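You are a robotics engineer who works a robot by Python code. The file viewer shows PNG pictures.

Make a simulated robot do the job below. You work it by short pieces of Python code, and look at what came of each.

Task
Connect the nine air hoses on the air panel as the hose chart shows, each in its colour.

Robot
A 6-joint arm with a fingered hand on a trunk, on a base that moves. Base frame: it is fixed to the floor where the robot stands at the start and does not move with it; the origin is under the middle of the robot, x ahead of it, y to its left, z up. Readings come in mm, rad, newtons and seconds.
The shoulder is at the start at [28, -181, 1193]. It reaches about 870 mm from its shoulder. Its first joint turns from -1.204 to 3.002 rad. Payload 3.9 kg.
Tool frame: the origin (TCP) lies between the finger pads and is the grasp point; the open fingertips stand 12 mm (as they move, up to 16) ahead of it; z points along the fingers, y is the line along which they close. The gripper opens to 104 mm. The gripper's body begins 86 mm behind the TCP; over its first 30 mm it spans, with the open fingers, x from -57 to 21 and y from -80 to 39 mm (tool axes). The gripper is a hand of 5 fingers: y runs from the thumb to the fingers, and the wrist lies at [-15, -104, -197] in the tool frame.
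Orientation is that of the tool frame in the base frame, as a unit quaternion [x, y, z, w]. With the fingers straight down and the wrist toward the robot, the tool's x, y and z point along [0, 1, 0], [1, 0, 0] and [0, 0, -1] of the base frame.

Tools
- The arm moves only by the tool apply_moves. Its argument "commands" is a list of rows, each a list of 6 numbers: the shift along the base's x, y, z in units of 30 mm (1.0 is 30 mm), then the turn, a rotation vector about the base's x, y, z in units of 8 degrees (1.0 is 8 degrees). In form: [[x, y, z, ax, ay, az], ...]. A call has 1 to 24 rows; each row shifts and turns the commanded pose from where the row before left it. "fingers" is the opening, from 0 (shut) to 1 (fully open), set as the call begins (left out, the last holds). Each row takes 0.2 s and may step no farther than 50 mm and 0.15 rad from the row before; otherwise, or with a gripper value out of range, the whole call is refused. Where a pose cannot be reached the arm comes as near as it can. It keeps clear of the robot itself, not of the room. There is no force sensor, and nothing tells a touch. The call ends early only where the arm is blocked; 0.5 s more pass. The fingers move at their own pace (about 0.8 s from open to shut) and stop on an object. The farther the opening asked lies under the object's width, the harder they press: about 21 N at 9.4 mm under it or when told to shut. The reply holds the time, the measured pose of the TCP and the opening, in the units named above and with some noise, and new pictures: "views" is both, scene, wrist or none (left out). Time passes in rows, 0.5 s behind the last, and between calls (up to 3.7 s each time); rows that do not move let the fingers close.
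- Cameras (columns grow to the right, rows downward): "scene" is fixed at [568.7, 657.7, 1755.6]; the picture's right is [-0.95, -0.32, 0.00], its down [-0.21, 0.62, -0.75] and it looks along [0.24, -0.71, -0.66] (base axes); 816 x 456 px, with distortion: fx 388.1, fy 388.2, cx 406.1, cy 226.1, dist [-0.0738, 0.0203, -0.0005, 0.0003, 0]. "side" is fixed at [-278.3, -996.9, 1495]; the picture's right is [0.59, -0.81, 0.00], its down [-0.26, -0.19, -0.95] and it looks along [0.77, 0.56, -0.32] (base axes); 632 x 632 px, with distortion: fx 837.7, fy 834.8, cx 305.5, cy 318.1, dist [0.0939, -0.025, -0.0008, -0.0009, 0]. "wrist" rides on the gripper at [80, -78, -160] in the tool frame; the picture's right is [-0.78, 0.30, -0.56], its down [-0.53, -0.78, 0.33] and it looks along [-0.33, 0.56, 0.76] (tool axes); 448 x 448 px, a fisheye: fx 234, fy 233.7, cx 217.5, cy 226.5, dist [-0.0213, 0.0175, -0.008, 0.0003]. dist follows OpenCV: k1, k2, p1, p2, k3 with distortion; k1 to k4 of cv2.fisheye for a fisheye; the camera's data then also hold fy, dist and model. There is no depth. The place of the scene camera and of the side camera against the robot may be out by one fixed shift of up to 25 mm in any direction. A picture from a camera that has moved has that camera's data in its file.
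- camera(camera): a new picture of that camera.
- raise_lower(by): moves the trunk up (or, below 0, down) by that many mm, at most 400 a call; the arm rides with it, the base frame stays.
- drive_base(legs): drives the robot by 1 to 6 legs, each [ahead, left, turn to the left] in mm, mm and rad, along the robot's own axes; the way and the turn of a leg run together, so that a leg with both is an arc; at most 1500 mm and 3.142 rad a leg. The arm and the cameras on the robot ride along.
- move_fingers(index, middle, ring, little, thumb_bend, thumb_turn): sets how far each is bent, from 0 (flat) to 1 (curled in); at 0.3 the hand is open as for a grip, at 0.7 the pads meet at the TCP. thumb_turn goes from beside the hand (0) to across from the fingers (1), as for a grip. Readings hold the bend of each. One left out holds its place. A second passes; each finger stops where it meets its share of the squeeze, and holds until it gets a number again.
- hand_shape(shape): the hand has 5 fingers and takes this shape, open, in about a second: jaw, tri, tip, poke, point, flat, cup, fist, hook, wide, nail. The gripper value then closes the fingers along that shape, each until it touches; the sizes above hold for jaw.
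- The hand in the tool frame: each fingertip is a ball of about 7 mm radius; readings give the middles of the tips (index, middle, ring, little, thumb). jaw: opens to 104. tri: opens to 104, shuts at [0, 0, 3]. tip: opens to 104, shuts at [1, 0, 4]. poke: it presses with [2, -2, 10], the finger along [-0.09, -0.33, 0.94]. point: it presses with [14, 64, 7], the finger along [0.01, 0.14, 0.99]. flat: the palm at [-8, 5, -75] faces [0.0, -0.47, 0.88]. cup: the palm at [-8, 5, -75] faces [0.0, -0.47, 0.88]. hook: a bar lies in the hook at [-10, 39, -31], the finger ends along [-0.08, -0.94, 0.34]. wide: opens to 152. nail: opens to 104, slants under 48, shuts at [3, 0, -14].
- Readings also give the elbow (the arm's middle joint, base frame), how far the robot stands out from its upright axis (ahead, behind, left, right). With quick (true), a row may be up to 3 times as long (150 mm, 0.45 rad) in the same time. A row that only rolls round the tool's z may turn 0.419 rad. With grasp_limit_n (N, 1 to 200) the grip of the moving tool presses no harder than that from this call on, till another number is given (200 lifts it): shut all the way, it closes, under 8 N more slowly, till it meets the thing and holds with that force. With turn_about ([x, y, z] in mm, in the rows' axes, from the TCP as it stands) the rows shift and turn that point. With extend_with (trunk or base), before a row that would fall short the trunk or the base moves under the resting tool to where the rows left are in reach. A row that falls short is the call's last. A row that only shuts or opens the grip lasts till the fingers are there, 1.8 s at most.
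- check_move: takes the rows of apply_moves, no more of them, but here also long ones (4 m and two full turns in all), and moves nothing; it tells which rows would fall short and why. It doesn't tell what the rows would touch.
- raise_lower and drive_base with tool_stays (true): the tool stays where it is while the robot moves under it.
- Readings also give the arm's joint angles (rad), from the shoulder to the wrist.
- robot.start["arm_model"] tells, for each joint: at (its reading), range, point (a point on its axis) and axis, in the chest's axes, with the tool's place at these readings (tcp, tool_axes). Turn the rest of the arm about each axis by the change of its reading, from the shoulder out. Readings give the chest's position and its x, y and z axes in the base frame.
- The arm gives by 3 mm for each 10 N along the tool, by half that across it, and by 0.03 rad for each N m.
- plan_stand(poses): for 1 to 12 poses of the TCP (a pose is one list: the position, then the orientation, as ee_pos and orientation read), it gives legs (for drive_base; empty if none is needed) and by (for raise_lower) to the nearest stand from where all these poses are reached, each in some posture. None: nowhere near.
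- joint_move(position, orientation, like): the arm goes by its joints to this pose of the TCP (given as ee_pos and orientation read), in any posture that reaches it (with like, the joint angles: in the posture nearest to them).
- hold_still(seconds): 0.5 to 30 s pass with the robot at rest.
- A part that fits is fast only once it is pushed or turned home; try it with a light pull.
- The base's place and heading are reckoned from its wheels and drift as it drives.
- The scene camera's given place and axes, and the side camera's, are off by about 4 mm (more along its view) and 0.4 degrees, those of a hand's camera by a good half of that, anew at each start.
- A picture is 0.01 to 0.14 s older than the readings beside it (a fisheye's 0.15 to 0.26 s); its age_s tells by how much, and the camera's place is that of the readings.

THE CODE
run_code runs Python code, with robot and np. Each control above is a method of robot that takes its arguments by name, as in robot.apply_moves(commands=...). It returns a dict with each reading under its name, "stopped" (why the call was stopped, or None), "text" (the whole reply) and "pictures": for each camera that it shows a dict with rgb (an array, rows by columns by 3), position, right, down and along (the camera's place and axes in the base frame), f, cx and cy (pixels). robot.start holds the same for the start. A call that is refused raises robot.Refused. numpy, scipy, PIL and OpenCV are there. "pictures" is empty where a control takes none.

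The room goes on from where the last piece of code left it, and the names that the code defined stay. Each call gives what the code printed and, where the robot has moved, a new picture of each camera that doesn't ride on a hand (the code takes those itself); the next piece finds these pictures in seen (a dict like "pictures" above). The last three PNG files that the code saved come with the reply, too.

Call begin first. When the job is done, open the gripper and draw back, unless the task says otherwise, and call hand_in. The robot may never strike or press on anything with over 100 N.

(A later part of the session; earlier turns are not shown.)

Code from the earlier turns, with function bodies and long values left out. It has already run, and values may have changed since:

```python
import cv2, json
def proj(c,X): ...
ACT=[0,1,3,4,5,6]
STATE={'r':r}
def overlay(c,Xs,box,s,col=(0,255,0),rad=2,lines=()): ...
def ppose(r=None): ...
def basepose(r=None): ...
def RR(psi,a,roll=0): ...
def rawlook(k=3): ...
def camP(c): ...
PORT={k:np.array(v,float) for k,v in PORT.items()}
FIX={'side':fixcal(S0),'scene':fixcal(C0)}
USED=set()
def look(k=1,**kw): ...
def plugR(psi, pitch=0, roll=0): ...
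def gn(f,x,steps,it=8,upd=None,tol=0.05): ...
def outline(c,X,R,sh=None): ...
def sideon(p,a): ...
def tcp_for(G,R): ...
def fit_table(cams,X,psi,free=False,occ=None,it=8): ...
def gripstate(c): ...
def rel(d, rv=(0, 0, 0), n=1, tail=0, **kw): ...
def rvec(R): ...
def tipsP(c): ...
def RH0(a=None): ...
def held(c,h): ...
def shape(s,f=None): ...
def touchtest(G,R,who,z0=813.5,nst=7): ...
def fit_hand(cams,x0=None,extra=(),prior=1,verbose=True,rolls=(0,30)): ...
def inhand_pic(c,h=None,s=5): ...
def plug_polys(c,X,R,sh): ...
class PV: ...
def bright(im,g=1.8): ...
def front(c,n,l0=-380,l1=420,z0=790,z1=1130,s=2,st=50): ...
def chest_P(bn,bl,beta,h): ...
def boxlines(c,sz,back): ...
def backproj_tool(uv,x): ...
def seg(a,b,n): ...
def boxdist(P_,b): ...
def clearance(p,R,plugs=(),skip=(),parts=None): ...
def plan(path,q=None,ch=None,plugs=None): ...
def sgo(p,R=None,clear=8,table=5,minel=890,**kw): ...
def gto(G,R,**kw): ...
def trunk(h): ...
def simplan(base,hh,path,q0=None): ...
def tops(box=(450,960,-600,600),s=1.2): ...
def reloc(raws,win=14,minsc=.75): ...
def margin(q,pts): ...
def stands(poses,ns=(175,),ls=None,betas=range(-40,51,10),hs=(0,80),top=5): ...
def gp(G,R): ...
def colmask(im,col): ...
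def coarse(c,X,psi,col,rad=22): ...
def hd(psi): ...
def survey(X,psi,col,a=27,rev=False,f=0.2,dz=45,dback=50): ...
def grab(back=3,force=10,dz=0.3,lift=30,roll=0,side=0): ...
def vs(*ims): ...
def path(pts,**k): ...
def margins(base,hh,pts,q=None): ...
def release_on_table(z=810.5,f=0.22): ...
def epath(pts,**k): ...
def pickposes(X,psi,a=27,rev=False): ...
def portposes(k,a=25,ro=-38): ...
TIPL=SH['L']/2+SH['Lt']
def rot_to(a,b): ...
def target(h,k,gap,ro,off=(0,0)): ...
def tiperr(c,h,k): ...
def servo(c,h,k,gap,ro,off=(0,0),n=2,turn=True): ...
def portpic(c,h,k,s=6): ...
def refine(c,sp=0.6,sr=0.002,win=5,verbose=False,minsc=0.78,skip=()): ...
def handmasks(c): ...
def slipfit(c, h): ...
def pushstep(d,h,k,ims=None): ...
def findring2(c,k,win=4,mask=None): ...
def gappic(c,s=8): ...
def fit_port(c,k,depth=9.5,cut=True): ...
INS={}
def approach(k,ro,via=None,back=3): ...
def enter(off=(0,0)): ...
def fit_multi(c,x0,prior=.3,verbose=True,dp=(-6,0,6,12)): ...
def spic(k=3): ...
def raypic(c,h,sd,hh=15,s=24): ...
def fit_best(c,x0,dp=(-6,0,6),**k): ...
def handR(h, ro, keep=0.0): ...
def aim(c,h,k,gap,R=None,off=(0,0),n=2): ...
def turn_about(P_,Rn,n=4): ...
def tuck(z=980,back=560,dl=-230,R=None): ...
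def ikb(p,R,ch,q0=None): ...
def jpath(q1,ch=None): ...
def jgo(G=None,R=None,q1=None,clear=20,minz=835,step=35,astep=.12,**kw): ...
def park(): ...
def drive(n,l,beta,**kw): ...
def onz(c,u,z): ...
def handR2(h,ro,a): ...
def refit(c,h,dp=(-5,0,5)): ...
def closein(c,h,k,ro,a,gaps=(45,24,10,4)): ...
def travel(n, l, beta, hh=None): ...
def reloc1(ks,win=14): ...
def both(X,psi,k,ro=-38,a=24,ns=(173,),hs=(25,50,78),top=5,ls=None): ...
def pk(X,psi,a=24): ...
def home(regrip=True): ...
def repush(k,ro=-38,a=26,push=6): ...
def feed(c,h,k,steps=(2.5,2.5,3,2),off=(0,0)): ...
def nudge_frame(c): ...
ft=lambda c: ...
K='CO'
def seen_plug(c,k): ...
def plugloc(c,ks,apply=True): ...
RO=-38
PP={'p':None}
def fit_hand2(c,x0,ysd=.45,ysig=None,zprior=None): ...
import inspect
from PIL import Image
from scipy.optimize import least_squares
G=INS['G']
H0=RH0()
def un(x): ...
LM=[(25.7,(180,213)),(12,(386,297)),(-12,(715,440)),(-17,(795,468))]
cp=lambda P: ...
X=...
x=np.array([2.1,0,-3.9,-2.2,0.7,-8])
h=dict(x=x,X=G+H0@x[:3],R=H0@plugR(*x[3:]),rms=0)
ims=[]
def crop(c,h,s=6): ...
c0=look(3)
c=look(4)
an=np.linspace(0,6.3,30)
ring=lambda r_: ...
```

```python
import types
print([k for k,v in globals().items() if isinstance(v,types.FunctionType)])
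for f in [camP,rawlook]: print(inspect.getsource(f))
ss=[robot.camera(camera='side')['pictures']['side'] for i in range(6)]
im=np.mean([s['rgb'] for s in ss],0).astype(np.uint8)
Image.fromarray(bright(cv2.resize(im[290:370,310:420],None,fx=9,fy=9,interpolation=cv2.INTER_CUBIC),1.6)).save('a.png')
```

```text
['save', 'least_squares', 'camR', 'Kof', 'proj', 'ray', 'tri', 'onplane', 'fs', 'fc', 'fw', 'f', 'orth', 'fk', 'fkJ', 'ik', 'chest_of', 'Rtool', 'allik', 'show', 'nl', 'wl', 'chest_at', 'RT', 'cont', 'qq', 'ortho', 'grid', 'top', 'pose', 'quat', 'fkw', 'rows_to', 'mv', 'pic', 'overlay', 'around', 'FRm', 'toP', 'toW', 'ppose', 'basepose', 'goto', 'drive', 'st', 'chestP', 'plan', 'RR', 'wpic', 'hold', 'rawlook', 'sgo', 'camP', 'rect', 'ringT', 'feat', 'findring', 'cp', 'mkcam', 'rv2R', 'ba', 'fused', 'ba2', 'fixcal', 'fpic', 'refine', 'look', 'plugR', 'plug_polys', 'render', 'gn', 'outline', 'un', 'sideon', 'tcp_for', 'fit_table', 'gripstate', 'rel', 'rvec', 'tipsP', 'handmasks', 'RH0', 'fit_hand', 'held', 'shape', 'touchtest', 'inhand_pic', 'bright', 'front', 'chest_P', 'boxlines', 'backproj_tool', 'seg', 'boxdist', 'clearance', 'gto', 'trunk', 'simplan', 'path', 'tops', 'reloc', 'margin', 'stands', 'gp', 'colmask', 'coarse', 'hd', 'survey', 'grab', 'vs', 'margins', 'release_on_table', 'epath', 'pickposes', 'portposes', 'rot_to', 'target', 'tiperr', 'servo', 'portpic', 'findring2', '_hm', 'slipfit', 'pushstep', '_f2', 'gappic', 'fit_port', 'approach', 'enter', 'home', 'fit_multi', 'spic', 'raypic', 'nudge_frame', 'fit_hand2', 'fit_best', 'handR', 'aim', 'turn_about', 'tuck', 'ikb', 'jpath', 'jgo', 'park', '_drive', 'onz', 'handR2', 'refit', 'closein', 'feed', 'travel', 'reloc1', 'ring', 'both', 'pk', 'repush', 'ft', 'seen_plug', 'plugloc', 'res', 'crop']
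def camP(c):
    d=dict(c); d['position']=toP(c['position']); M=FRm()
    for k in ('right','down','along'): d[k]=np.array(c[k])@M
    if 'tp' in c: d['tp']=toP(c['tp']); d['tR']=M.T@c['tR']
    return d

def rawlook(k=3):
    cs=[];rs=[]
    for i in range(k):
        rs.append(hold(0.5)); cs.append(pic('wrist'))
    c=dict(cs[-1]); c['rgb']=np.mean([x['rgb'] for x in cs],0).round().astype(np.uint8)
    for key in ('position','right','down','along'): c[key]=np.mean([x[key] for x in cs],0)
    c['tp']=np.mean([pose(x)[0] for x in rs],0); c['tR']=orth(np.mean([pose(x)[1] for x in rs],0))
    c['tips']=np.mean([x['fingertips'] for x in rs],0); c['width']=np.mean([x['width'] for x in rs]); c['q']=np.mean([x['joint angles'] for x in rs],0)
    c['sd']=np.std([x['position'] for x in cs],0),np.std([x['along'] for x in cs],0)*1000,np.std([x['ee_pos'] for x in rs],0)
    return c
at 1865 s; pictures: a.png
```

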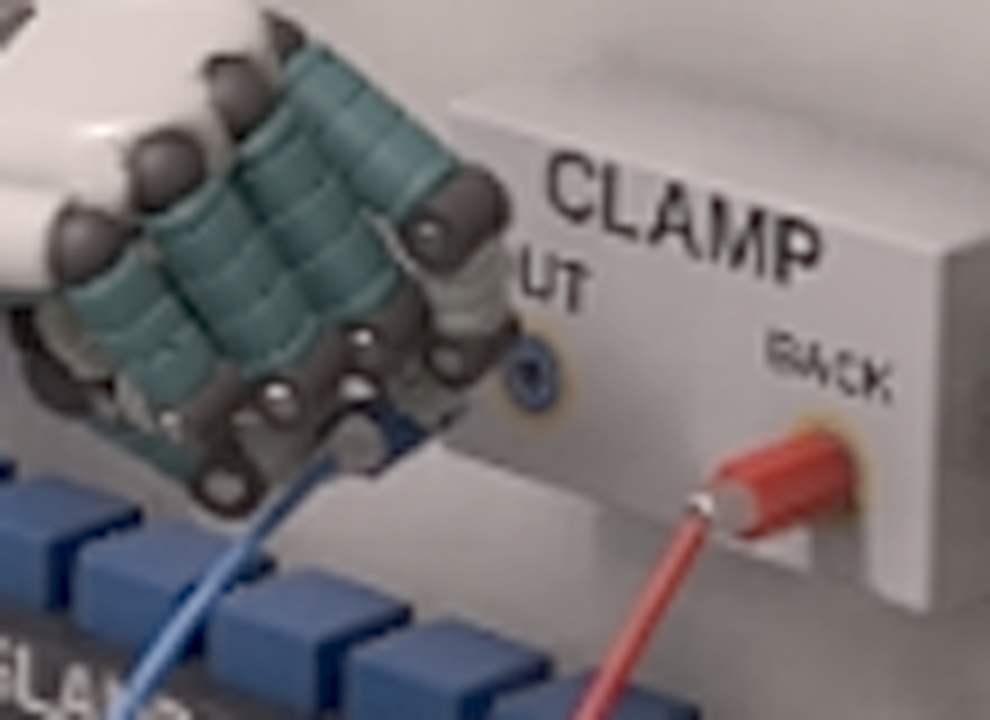

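```python
cs=camP(ss[-1]); cs['rgb']=im
ringk=lambda k,r_:PORT[k]+r_*np.c_[an*0,np.cos(an),np.sin(an)]
box=(335,310,415,360); S=14
cpw=lambda c,P:(proj(c,P)-[165,230]+.5)*10
LM=[(25.7,(205,820-600)),(12,(372,888-600)),(-12,(652,1012-600))]
c=look(4)
cands=[]
for pit in (-8,0,8):
    def res(v):
        x=np.array([v[0],0,v[1],v[2],pit,-10]); X,R=un(x); return (cpw(c,[X+s*R[:,0] for s,_ in LM])-np.array([p for _,p in LM])).ravel()/10
    o=least_squares(res,[2,-4,-5]); x=np.array([o.x[0],0,o.x[1],o.x[2],pit,-10]); X,R=un(x); u=R[:,0]; cands.append((X,R))
    print(x.round(1),'res',np.sqrt(np.mean(o.fun**2)).round(2),'tip',(X+TIPL*u-PORT[K]).round(1),np.degrees([np.arctan2(u[1],u[0]),np.arcsin(u[2])]).round(1))
L=[ringk('CO',8),ringk('CO',3.8),ringk('CB',11.6)]+outline(cs,PORT['CB']+[13.7-TIPL,0,0],np.eye(3))
Image.fromarray(np.vstack([bright(overlay(cs,[],box,S),1.7),bright(overlay(cs,[],box,S,lines=L+outline(cs,*cands[1])),1.7)])).save('a.png')
```

```text
[  2.5   0.   -2.5  -6.4  -8.  -10. ] res 0.51 tip [-11.3  -4.4  -0.7] [-5.8 -4.4]
[  2.2   0.   -2.7  -3.    0.  -10. ] res 0.28 tip [-11.4  -1.2   1.1] [ 1.8 -0.2]
[  2.    0.   -2.7   0.7   8.  -10. ] res 0.31 tip [-11.9   2.3   2.9] [9.7 3.9]
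at 1867 s; pictures: scene, side, a.png
```

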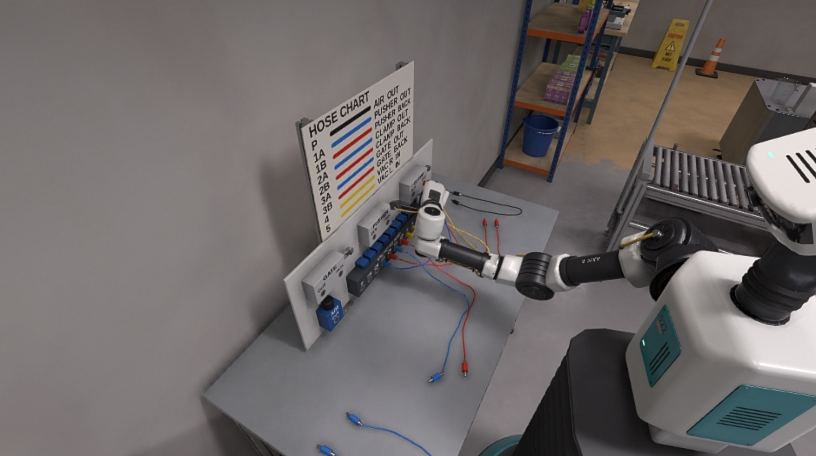

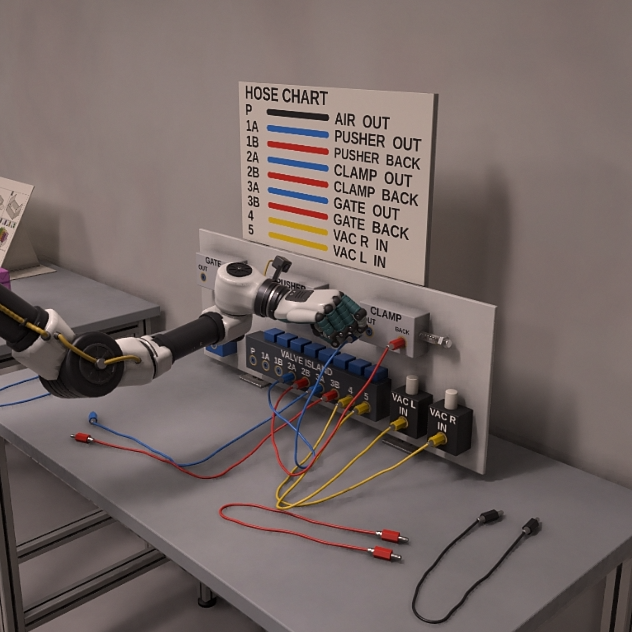

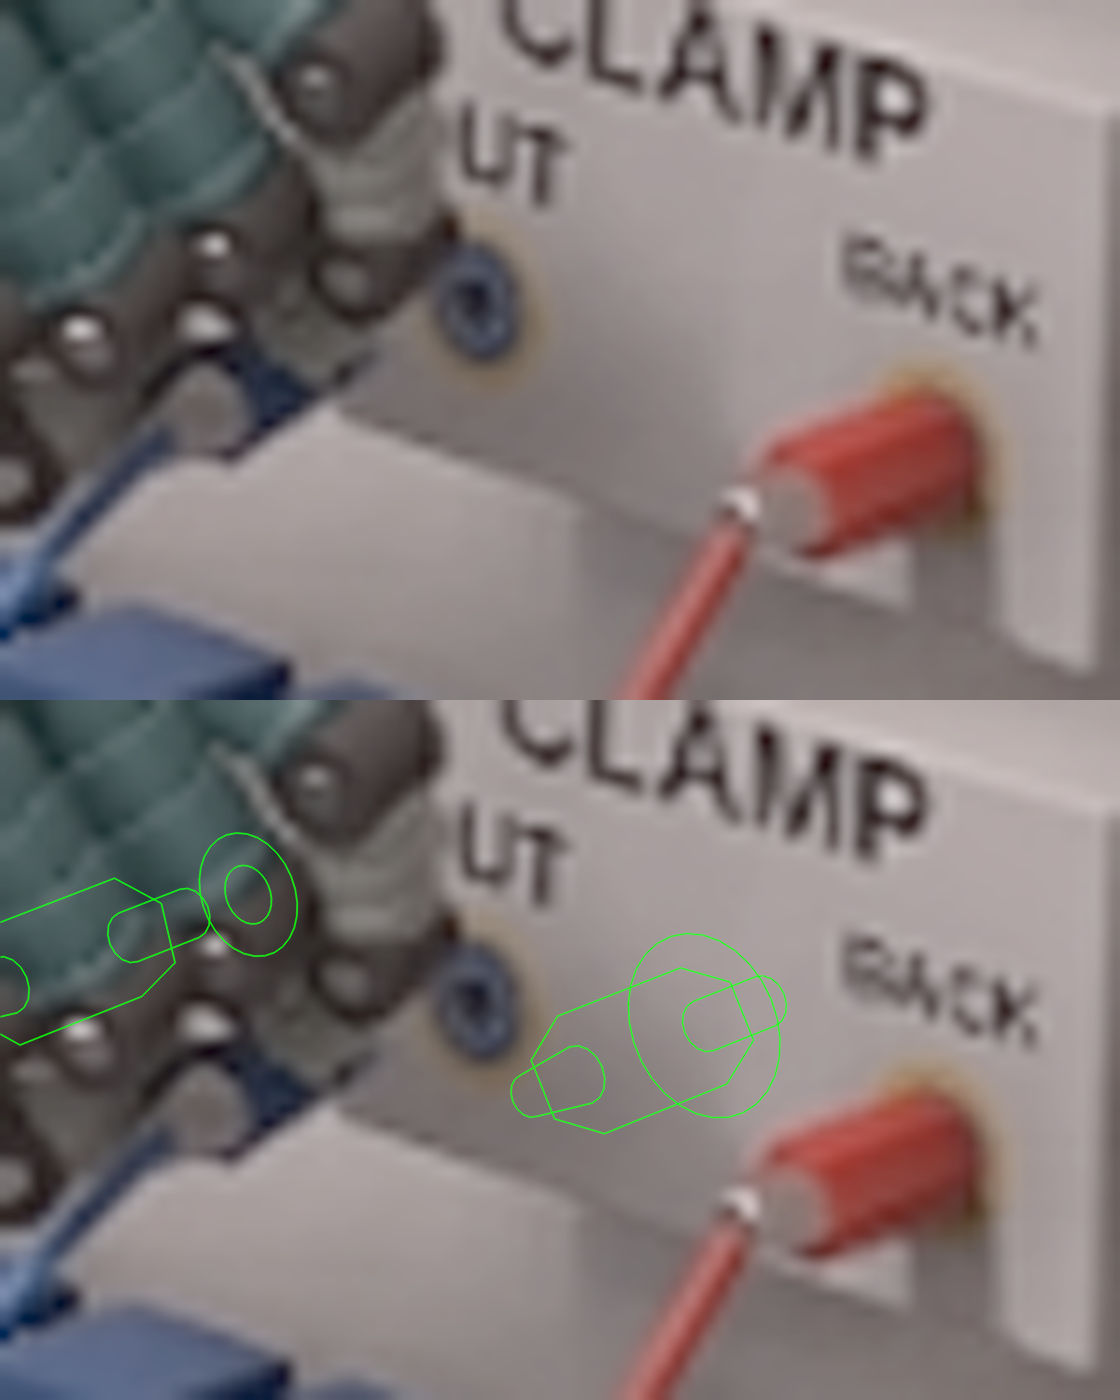

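```python
cs=dict(FIX['side']); cs['rgb']=im
try:
    print(proj(cs,[PORT['CO']]))
except Exception as e: print(e)
tgt=np.array([335+480/14-.5,310+302/14-.5]); d=tgt-proj(cs,[PORT['CO']])[0]; print(d)
if np.linalg.norm(d)>8: cs=camP(cs); d=tgt-proj(cs,[PORT['CO']])[0]; print(d)
cs['cx']+=d[0]; cs['cy']+=d[1]
box=(340,320,380,350); S=14
ims=[bright(overlay(cs,[],box,S),2.0)]+[bright(overlay(cs,[],box,S,lines=[ringk('CO',8)]+outline(cs,*cd)),2.0) for cd in cands]
Image.fromarray(np.vstack([np.hstack(ims[:2]),np.hstack(ims[2:])])).save('a.png')
Image.fromarray(bright(overlay(cs,[],(375,325,415,355),S,lines=L),1.7)).save('b.png')
```

```text
[[368.35 330.9 ]]
[0.44 0.17]
at 1867 s; pictures: a.png, b.png
```

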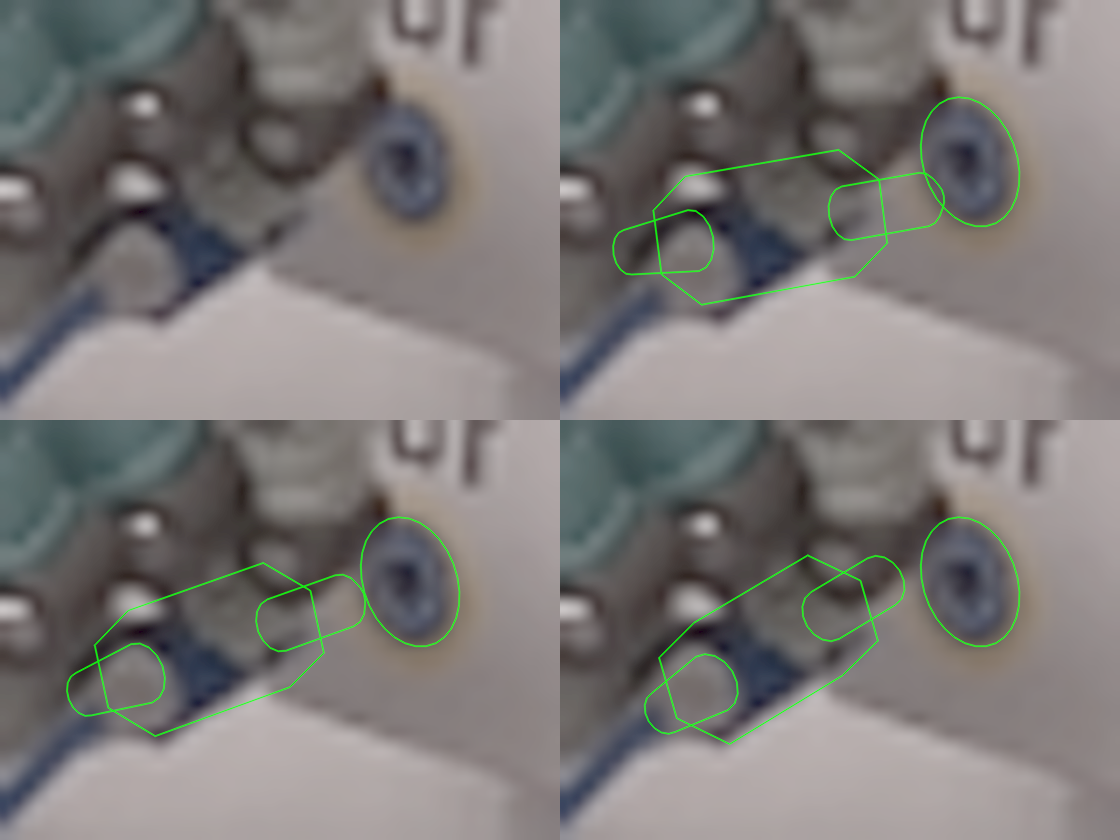

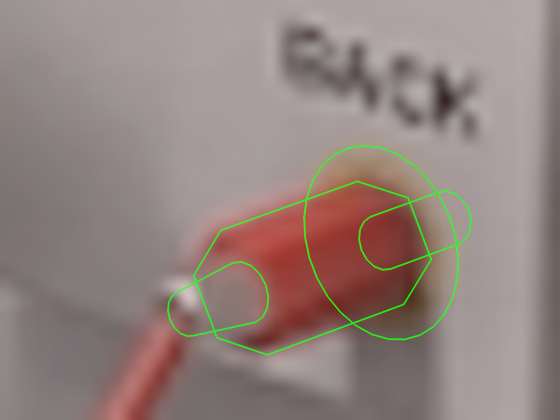

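```python
def lmfit(c,LM,pit,ro=-10):
    G=(c['tips'][0]+c['tips'][4])/2 if 0 else INS['G']; H0=RH0()
    un=lambda x:(c['tp']+c['tR']@(G+H0@x[:3]),c['tR']@H0@plugR(*x[3:]))
    def res(v):
        X,R=un(np.array([v[0],0,v[1],v[2],pit,ro])); return (cpw(c,[X+s*R[:,0] for s,_ in LM])-np.array([p for _,p in LM])).ravel()/10
    o=least_squares(res,[2,-4,-5]); x=np.array([o.x[0],0,o.x[1],o.x[2],pit,ro]); return dict(x=x,X=G+H0@x[:3],R=H0@plugR(*x[3:]),rms=np.sqrt(np.mean(o.fun**2)))
h=lmfit(c,LM,11.5); print(h['x'],tiperr(c,h,K))
for a_ in (30,33,36):
    R=handR2(h,RO,a_); print(a_,(R@h['R'][:,0]).round(3),np.degrees(np.linalg.norm(rvec(R@c['tR'].T))) , clearance(PORT[K]-[12,0,0]-R@h['X'],R,USED)[:2])
```

```text
[  2.06   0.    -2.61   2.37  11.5  -10.  ] (array([-12.25,   3.84,   3.74]), array([13.09,  5.67]))
30 [0.95 0.18 0.24] 8.53717474692296 [(6.0, 'thumb', 'cylc'), (8.0, 'index', 'cylc')]
33 [0.94 0.22 0.28] 10.57644324742742 [(6.2, 'thumb', 'cylc'), (8.1, 'index', 'cylc')]
36 [0.92 0.24 0.31] 12.99296071018357 [(6.3, 'thumb', 'cylc'), (8.2, 'index', 'cylc')]
at 1867 s; pictures: none, as the robot has not moved
```

```python
for a_ in (13,16,19,22):
    R=handR2(h,RO,a_); print(a_,(R@h['R'][:,0]).round(3), clearance(PORT[K]-[12,0,0]-R@h['X'],R,USED)[:3], (PORT[K]-[30,0,0]-R@h['X']+R@np.array([80,-78,-160])).round())
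R=handR2(h,RO,18); p=PORT[K]+[-12,0,0]-R@(h['X']+TIPL*h['R'][:,0]); o=plan([(p,R)]); print(o and o['clear'])
```

```text
13 [1.   0.01 0.01] [(-4.1, 'cam', 'plate'), (-2.2, 'cam', 'chart'), (5.1, 'thumb', 'cylc')] [ 908.   27. 1095.]
16 [1.   0.04 0.05] [(2.8, 'cam', 'plate'), (5.2, 'thumb', 'cylc'), (7.4, 'cam', 'chart')] [ 900.   28. 1097.]
19 [0.99 0.07 0.09] [(5.4, 'thumb', 'cylc'), (7.6, 'index', 'cylc'), (11.7, 'cam', 'plate')] [ 891.   29. 1098.]
22 [0.99 0.1  0.13] [(5.6, 'thumb', 'cylc'), (7.7, 'index', 'cylc'), (20.6, 'cam', 'cylp')] [ 882.   30. 1099.]
(17.0, 'cam', 'cylp')
at 1867 s; pictures: none, as the robot has not moved
```

```python
R=handR2(h,RO,19); aim(c,h,K,12,R,n=4); c=look(4); print(*tiperr(c,h,K),c['width'],len(c['ob']),c['tp']-c['rp'])
def sidecheck(c,hs,k=None,n=5,S=14,half=(28,12,11,19)):
    k=k or K; cs=spic(n); cs['cx']+=.44; cs['cy']+=.0; u=proj(cs,[PORT[k]])[0].round().astype(int); box=(u[0]-half[0],u[1]-half[2],u[0]+half[1],u[1]+half[3])
    ims=[bright(overlay(cs,[],box,S),2.0)]+[bright(overlay(cs,[],box,S,lines=[ringk(k,8)]+outline(cs,*held(c,hh))),2.0) for hh in hs]
    return np.hstack(ims)
Image.fromarray(sidecheck(c,[h])).save('a.png')
Image.fromarray(np.vstack([bright(overlay(c,[],(165,230,255,290),10,lines=L_),1.7) for L_ in ([],[ring(11.6),ring(3.8)]+outline(c,*held(c,h)))])).save('b.png')
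```

```text
[-12.84   1.08   0.57] [4.32 5.07] 10.3 0 [0. 0. 0.]
at 1872 s; pictures: scene, side, a.png, b.png
```

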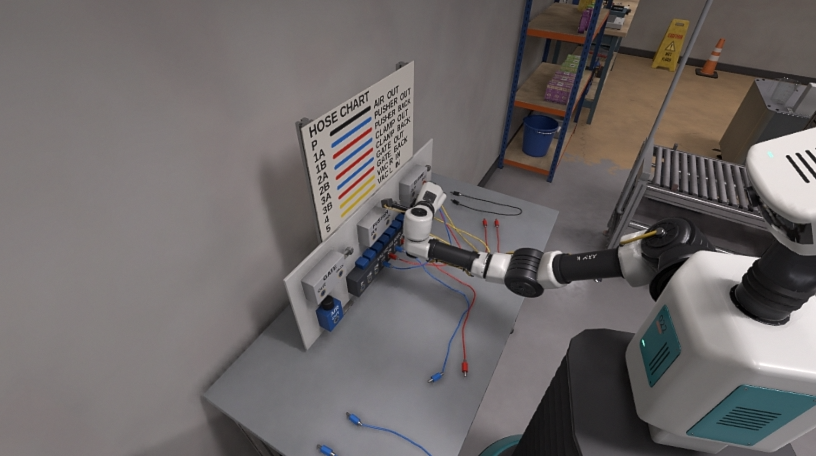

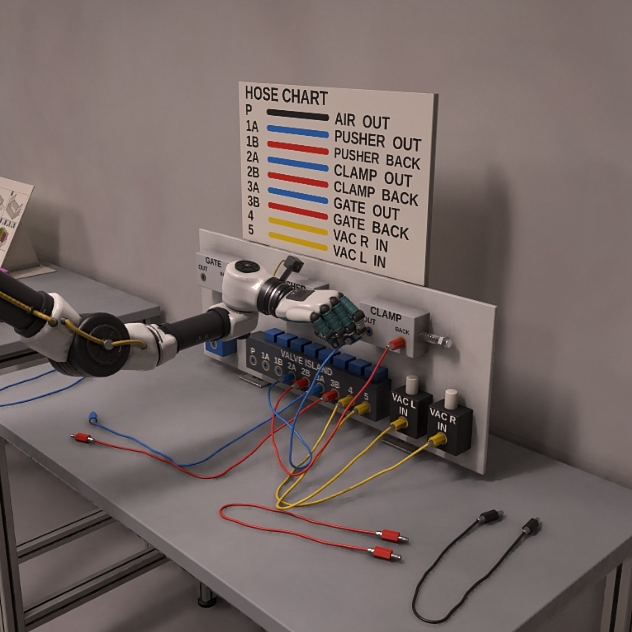

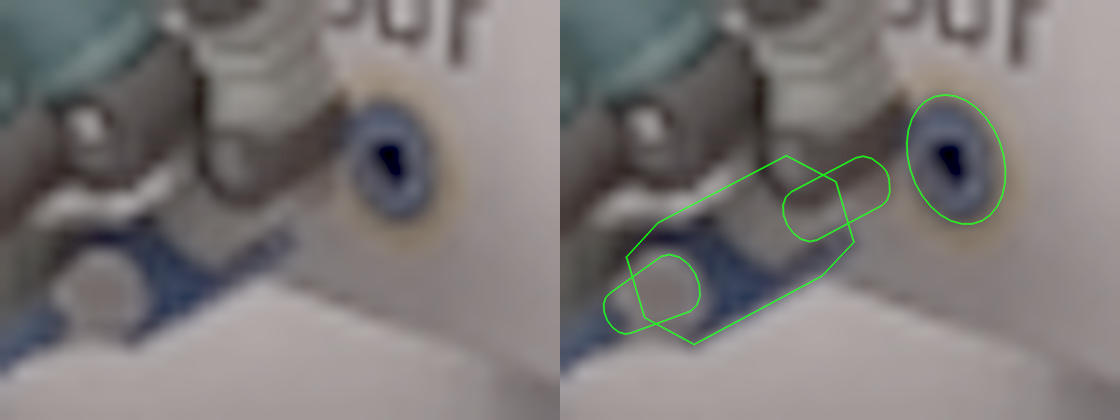

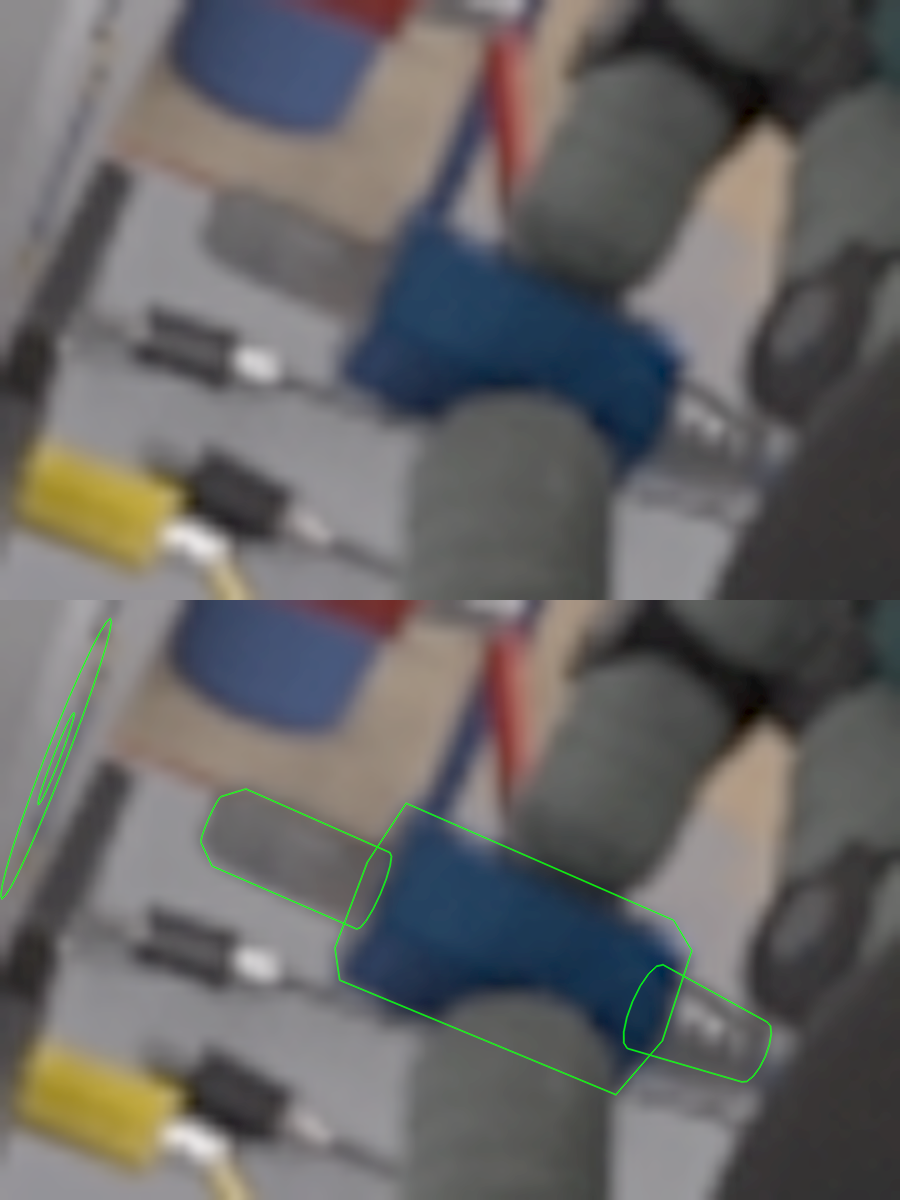

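```python
PP['p']=(12.5,1.0); h2=fit_hand2(c,h['x']); print(h2['x'].round(1),h2['rms'],*tiperr(c,h2,K)); PP['p']=None
if np.linalg.norm(tiperr(c,h2,K)[0]-tiperr(c,h,K)[0])<1.5: h=h2
aim(c,h,K,4,off=(-.2,.3)); c=look(2); print(*tiperr(c,h,K)); ims=[crop(c,h)]
e=tiperr(c,h,K)[0]; rel([-e[0]-.8,(-.2-e[1])*.8,(.3-e[2])*.8],n=2); c=look(2); print(*tiperr(c,h,K)); ims.append(crop(c,h))
for i in range(2):
    e0=tiperr(c,h,K)[0]; rel([2.2,0,0],n=2); c=look(2); e=tiperr(c,h,K)[0]; print(e,c['width']); ims.append(crop(c,h))
    if e[0]-e0[0]<1.2: print('lag'); break
while len(ims)<4: ims.append(ims[-1]*0)
Image.fromarray(np.vstack([np.hstack(ims[:2]),np.hstack(ims[2:])])).save('a.png'); Image.fromarray(sidecheck(c,[h],n=3)).save('b.png')
```

```text
[  1.9   0.   -3.9   0.4  12.5 -10.6] 4.31 [-13.17  -0.09   0.42] [3.41 7.05]
[-4.82  0.72 -0.62] [3.39 7.01]
[-0.37 -1.36  0.56] [3.43 7.05]
[ 2.   -1.39 -0.02] 9.6
[ 2.78 -1.41  0.09] 8.649999999999999
lag
at 1880 s; pictures: scene, side, a.png, b.png
```

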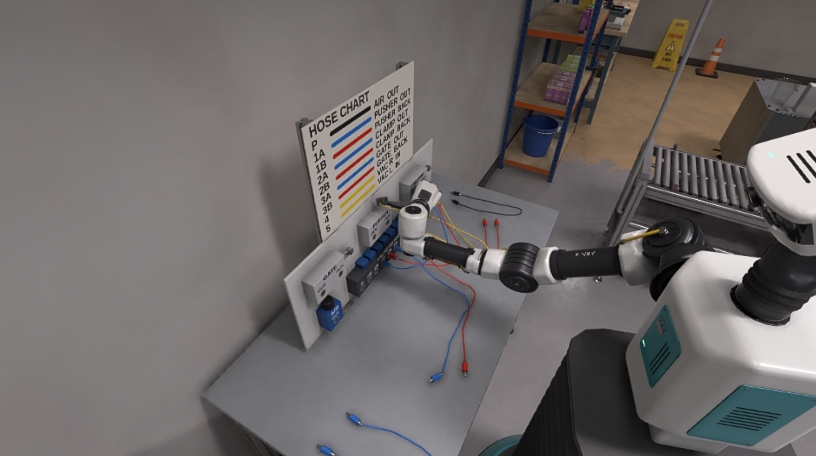

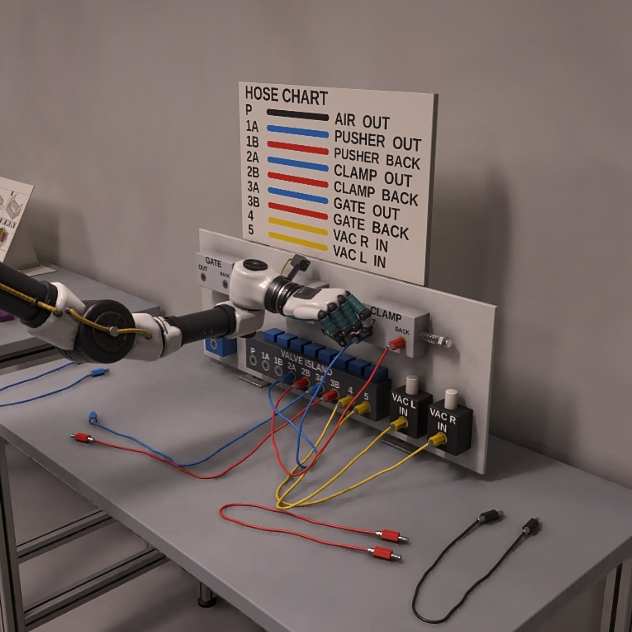

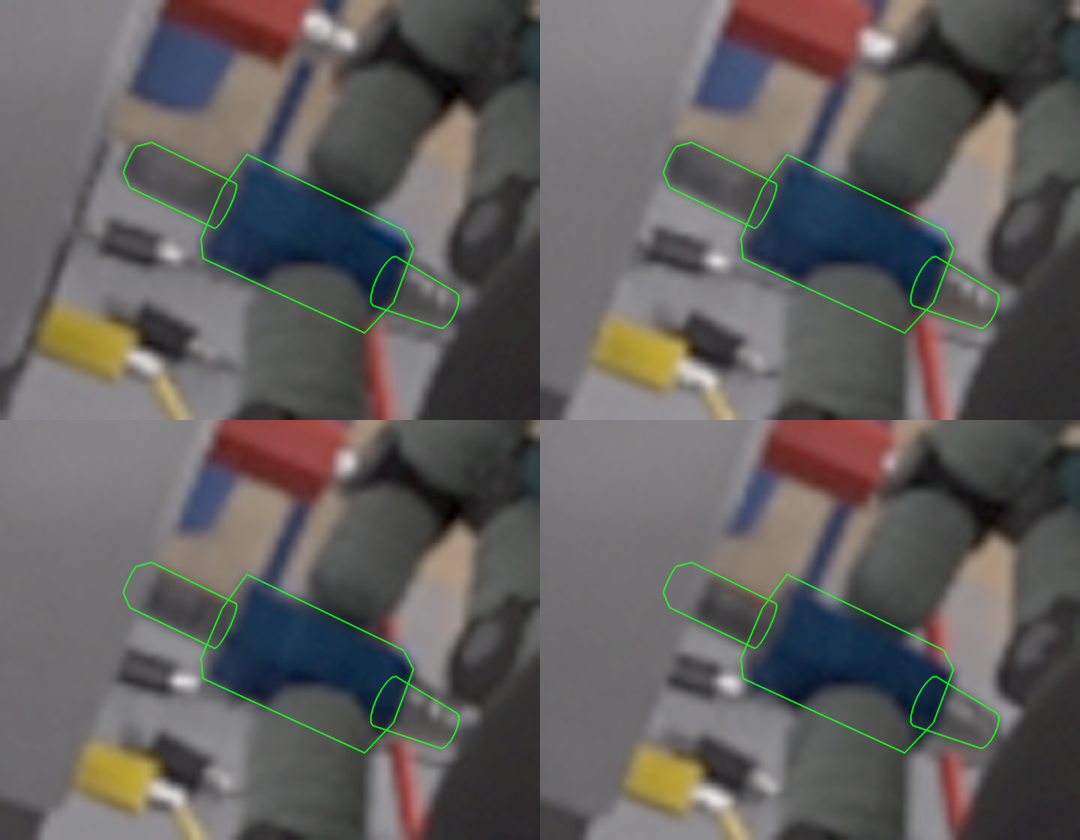

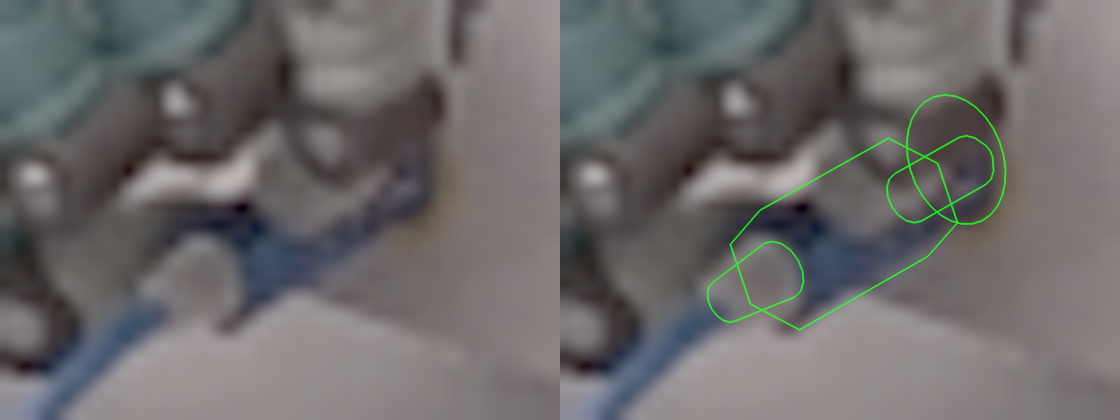

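```python
rel([-7,0,0],n=3); c=look(2); print(*tiperr(c,h,K),c['width'])
PP['p']=(15,2.0); h2=fit_hand2(c,h['x']); print(h2['x'].round(1),h2['rms'],*tiperr(c,h2,K)); PP['p']=None
rows=[sidecheck(c,[h2],n=4,S=16,half=(24,8,9,15))]; w=[crop(c,h2)]
for d in ([0,-1.8,-1.0],[0,-1.8,-1.0]):
    rel(d,n=2); c=look(2); print(*tiperr(c,h2,K),c['width']); rows.append(sidecheck(c,[h2],n=4,S=16,half=(24,8,9,15))); w.append(crop(c,h2))
Image.fromarray(np.vstack(rows)).save('a.png'); Image.fromarray(np.hstack(w)).save('b.png')
```

```text
[-2.49 -2.89  0.11] [3.12 6.97] 7.9
[ 2.5 -0.  -5.1 -3.5 14.9  1. ] 4.81 [-2.33 -4.37  1.03] [ 1.68 11.24]
[-1.82 -5.99 -0.03] [ 1.59 11.3 ] 7.9
[-1.57 -7.17 -0.89] [ 1.63 11.31] 7.7
at 1890 s; pictures: scene, side, a.png, b.png
```

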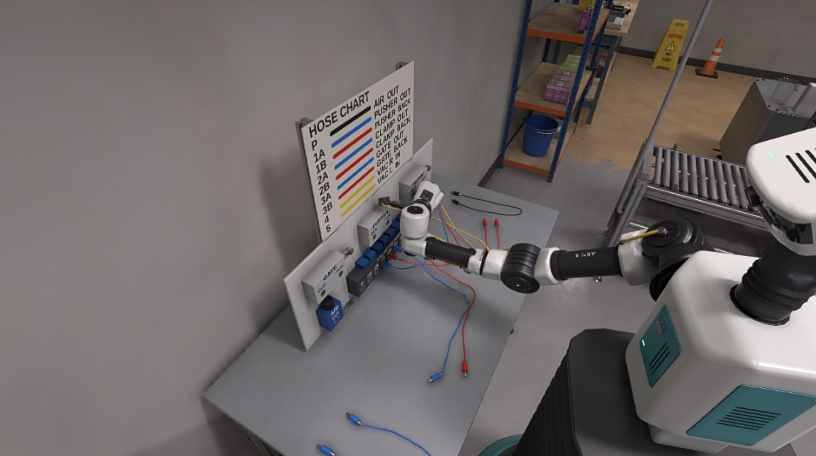

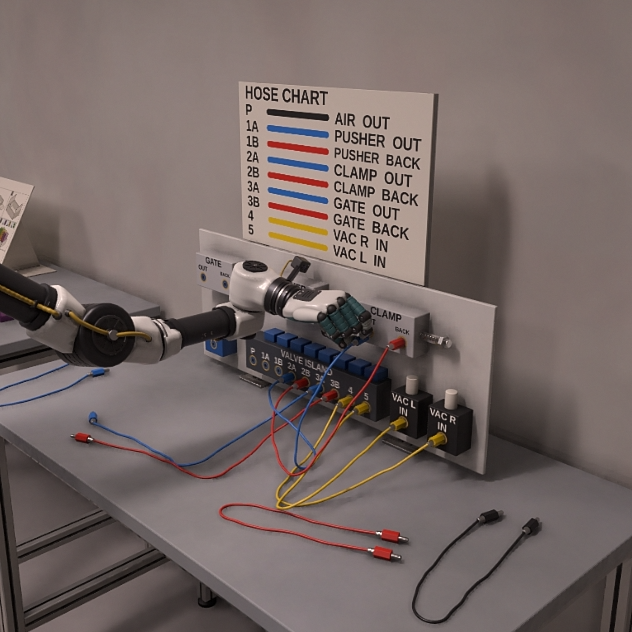

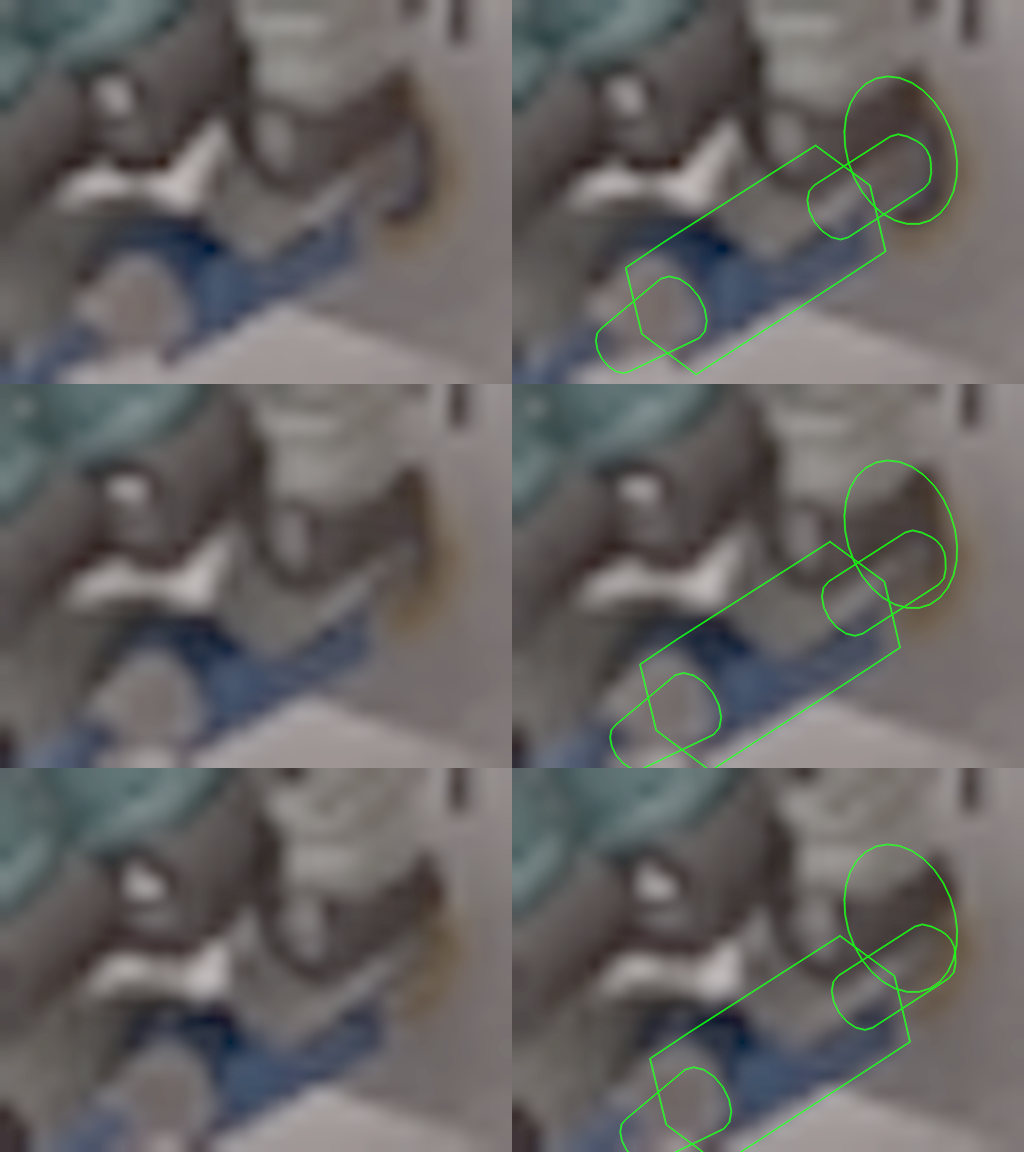

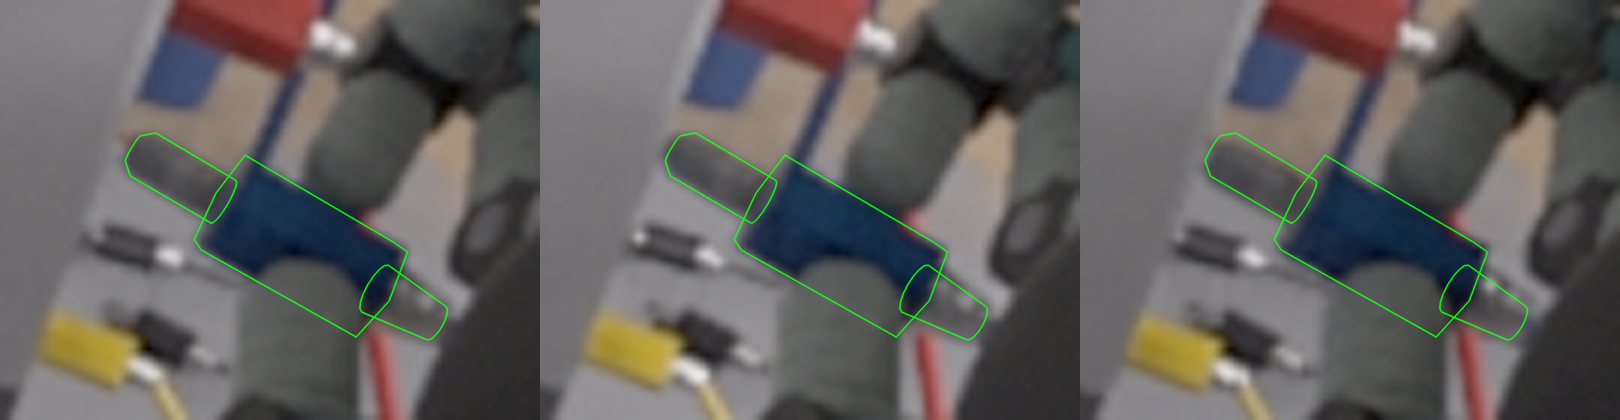

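```python
print(basepose(),ppose()[0])
Image.fromarray(tops((480,-450,920,450),1.2) if 0 else np.zeros((5,5,3),np.uint8)).save('z.png')
```

```text
(np.float64(164.48540994077388), np.float64(261.23350712709384), np.float64(16.852650469397105)) [ 868.1  -148.04 1002.48]
at 1890 s; pictures: none, as the robot has not moved
```

```python
Image.fromarray(tops((480,920,-450,450),1.2)).save('a.png')
b=basepose()
for X,psi in (((800,110),30),((790,90),45),((810,130),15),((800,60),30)):
    print(X,psi,margins(b,78,pk(X,psi)),margins(b,30,pk(X,psi)),margins((170,400,20),30,pk(X,psi)))
print(ACT, STATE['r']['joint angles'])
```

```text
(800, 110) 30 ['0.9[0.3, 0.1, 1.7, -0.5, -1.4, 1.4]', '0.8[0.2, 0.1, 1.6, -0.5, -1.3, 1.5]', '0.7[0.3, 0.0, 1.2, -0.6, -1.1, 1.6]'] ['0.8[0.3, 0.1, 1.8, -0.5, -1.6, 1.4]', '0.5[0.3, 0.1, 1.7, -0.5, -1.4, 1.4]', '0.7[0.4, 0.0, 1.4, -0.5, -1.2, 1.5]'] ['1.3[-0.0, 0.8, 2.0, 0.1, -1.4, 1.8]', '1.9[-0.0, 0.7, 1.8, 0.0, -1.3, 1.8]', '1.4[0.2, 0.5, 1.6, -0.1, -1.2, 1.6]']
(790, 90) 45 ['1.7[0.2, 0.3, 1.8, -0.2, -1.3, 1.3]', '1.6[0.1, 0.2, 1.7, -0.2, -1.2, 1.3]', '1.1[0.2, 0.1, 1.4, -0.3, -1.0, 1.3]'] ['0.9[0.2, 0.3, 1.9, -0.1, -1.5, 1.2]', '0.7[0.2, 0.3, 1.8, -0.2, -1.3, 1.3]', '0.6[0.3, 0.1, 1.6, -0.3, -1.1, 1.3]'] ['X', '0.6[-0.3, 1.0, 1.8, 0.3, -1.0, 1.8]', '2.0[0.0, 0.6, 1.6, 0.1, -1.0, 1.5]']
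(810, 130) 15 ['0.3[0.4, -0.1, 1.5, -0.7, -1.5, 1.7]', '0.3[0.3, -0.1, 1.4, -0.7, -1.4, 1.8]', '0.4[0.5, -0.1, 1.0, -0.8, -1.2, 2.0]'] ['0.2[0.4, -0.1, 1.6, -0.7, -1.6, 1.6]', '0.3[0.4, -0.1, 1.5, -0.7, -1.5, 1.7]', '0.4[0.5, -0.1, 1.2, -0.7, -1.3, 1.8]'] ['1.5[0.2, 0.5, 1.9, -0.2, -1.7, 1.7]', '1.1[0.2, 0.4, 1.7, -0.3, -1.5, 1.8]', '1.2[0.3, 0.3, 1.4, -0.4, -1.3, 1.8]']
(800, 60) 30 ['1.5[0.2, 0.2, 1.8, -0.3, -1.4, 1.5]', '1.4[0.2, 0.2, 1.6, -0.4, -1.2, 1.5]', '1.1[0.3, 0.1, 1.3, -0.5, -1.1, 1.6]'] ['0.9[0.3, 0.3, 1.9, -0.3, -1.6, 1.4]', '0.6[0.2, 0.2, 1.8, -0.3, -1.4, 1.5]', '0.8[0.3, 0.1, 1.5, -0.4, -1.2, 1.5]'] ['-0.2[-0.3, 1.2, 1.9, 0.3, -1.2, 2.1]', '1.0[-0.2, 0.9, 1.8, 0.2, -1.2, 1.9]', '2.1[0.1, 0.6, 1.5, -0.0, -1.1, 1.7]']
[0, 1, 3, 4, 5, 6] [0.757, 0.337, 0.0, 0.766, -1.114, -1.379, 1.859]
at 1890 s; pictures: a.png
```

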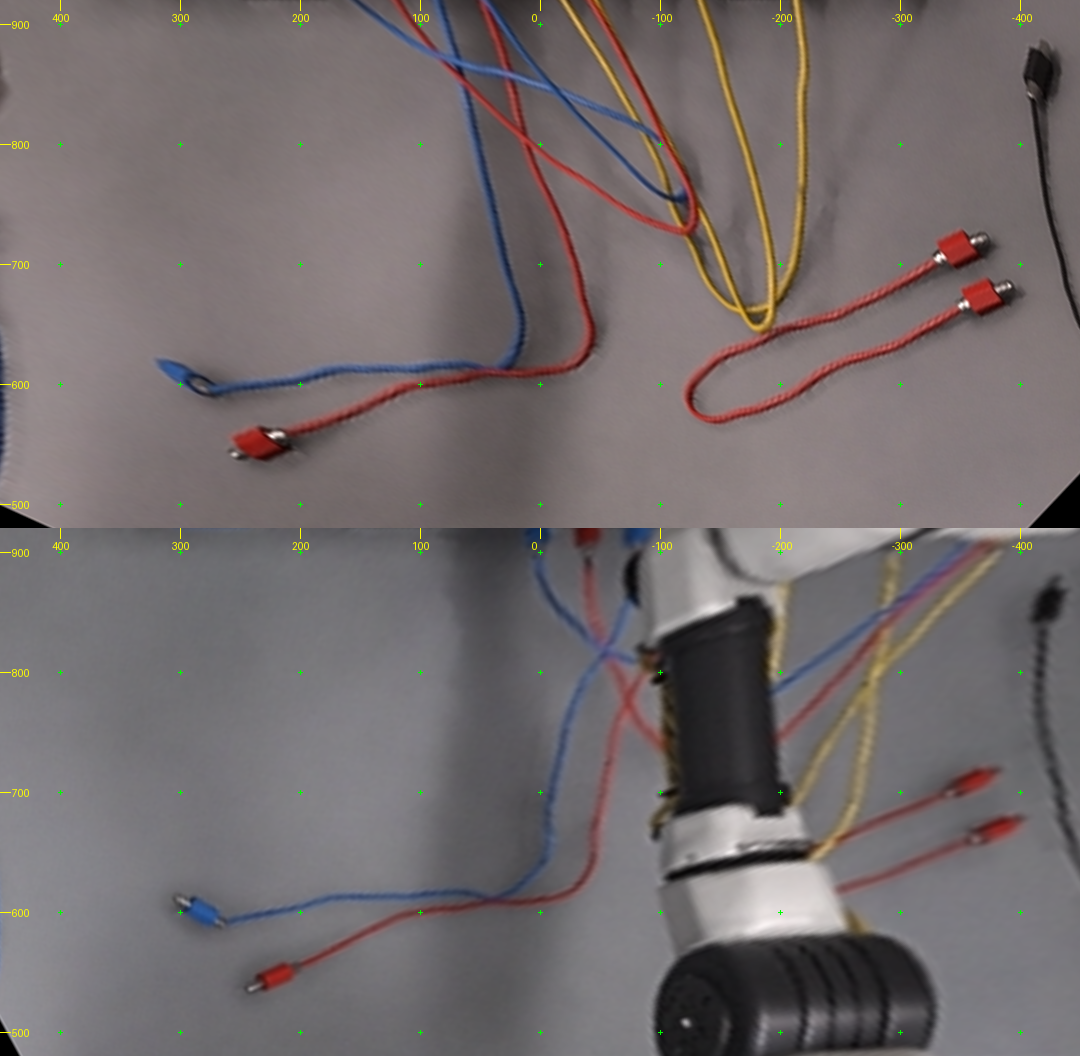

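```python
pts=[((820,-140,1010),RR(0,18,-38)),((770,-70,990),RR(8,16,-22)),((760,50,920),RR(22,14,0)),((795,100,850),RR(25,12,0)),((800,100,828),RR(25,12,0))]
o=plan([gp(G,R) for G,R in pts]); print(o)
ok=path(pts,step=12); print(ok,STATE['r']['width'])
c=look(1,sp=.7); print(gripstate(c)); Image.fromarray(c['rgb']).resize((896,896)).save('a.png')
```

```text
{'q': array([ 0.47,  0.02,  0.  ,  1.16, -0.61, -1.35,  1.55]), 'elbow': 971, 'clear': (20.6, 'cam', 'cylp'), 'table': 19.3, 'q2': 0.02}
True 7.7
[803.52 105.69 828.37]
at 1900 s; pictures: scene, side, a.png
```

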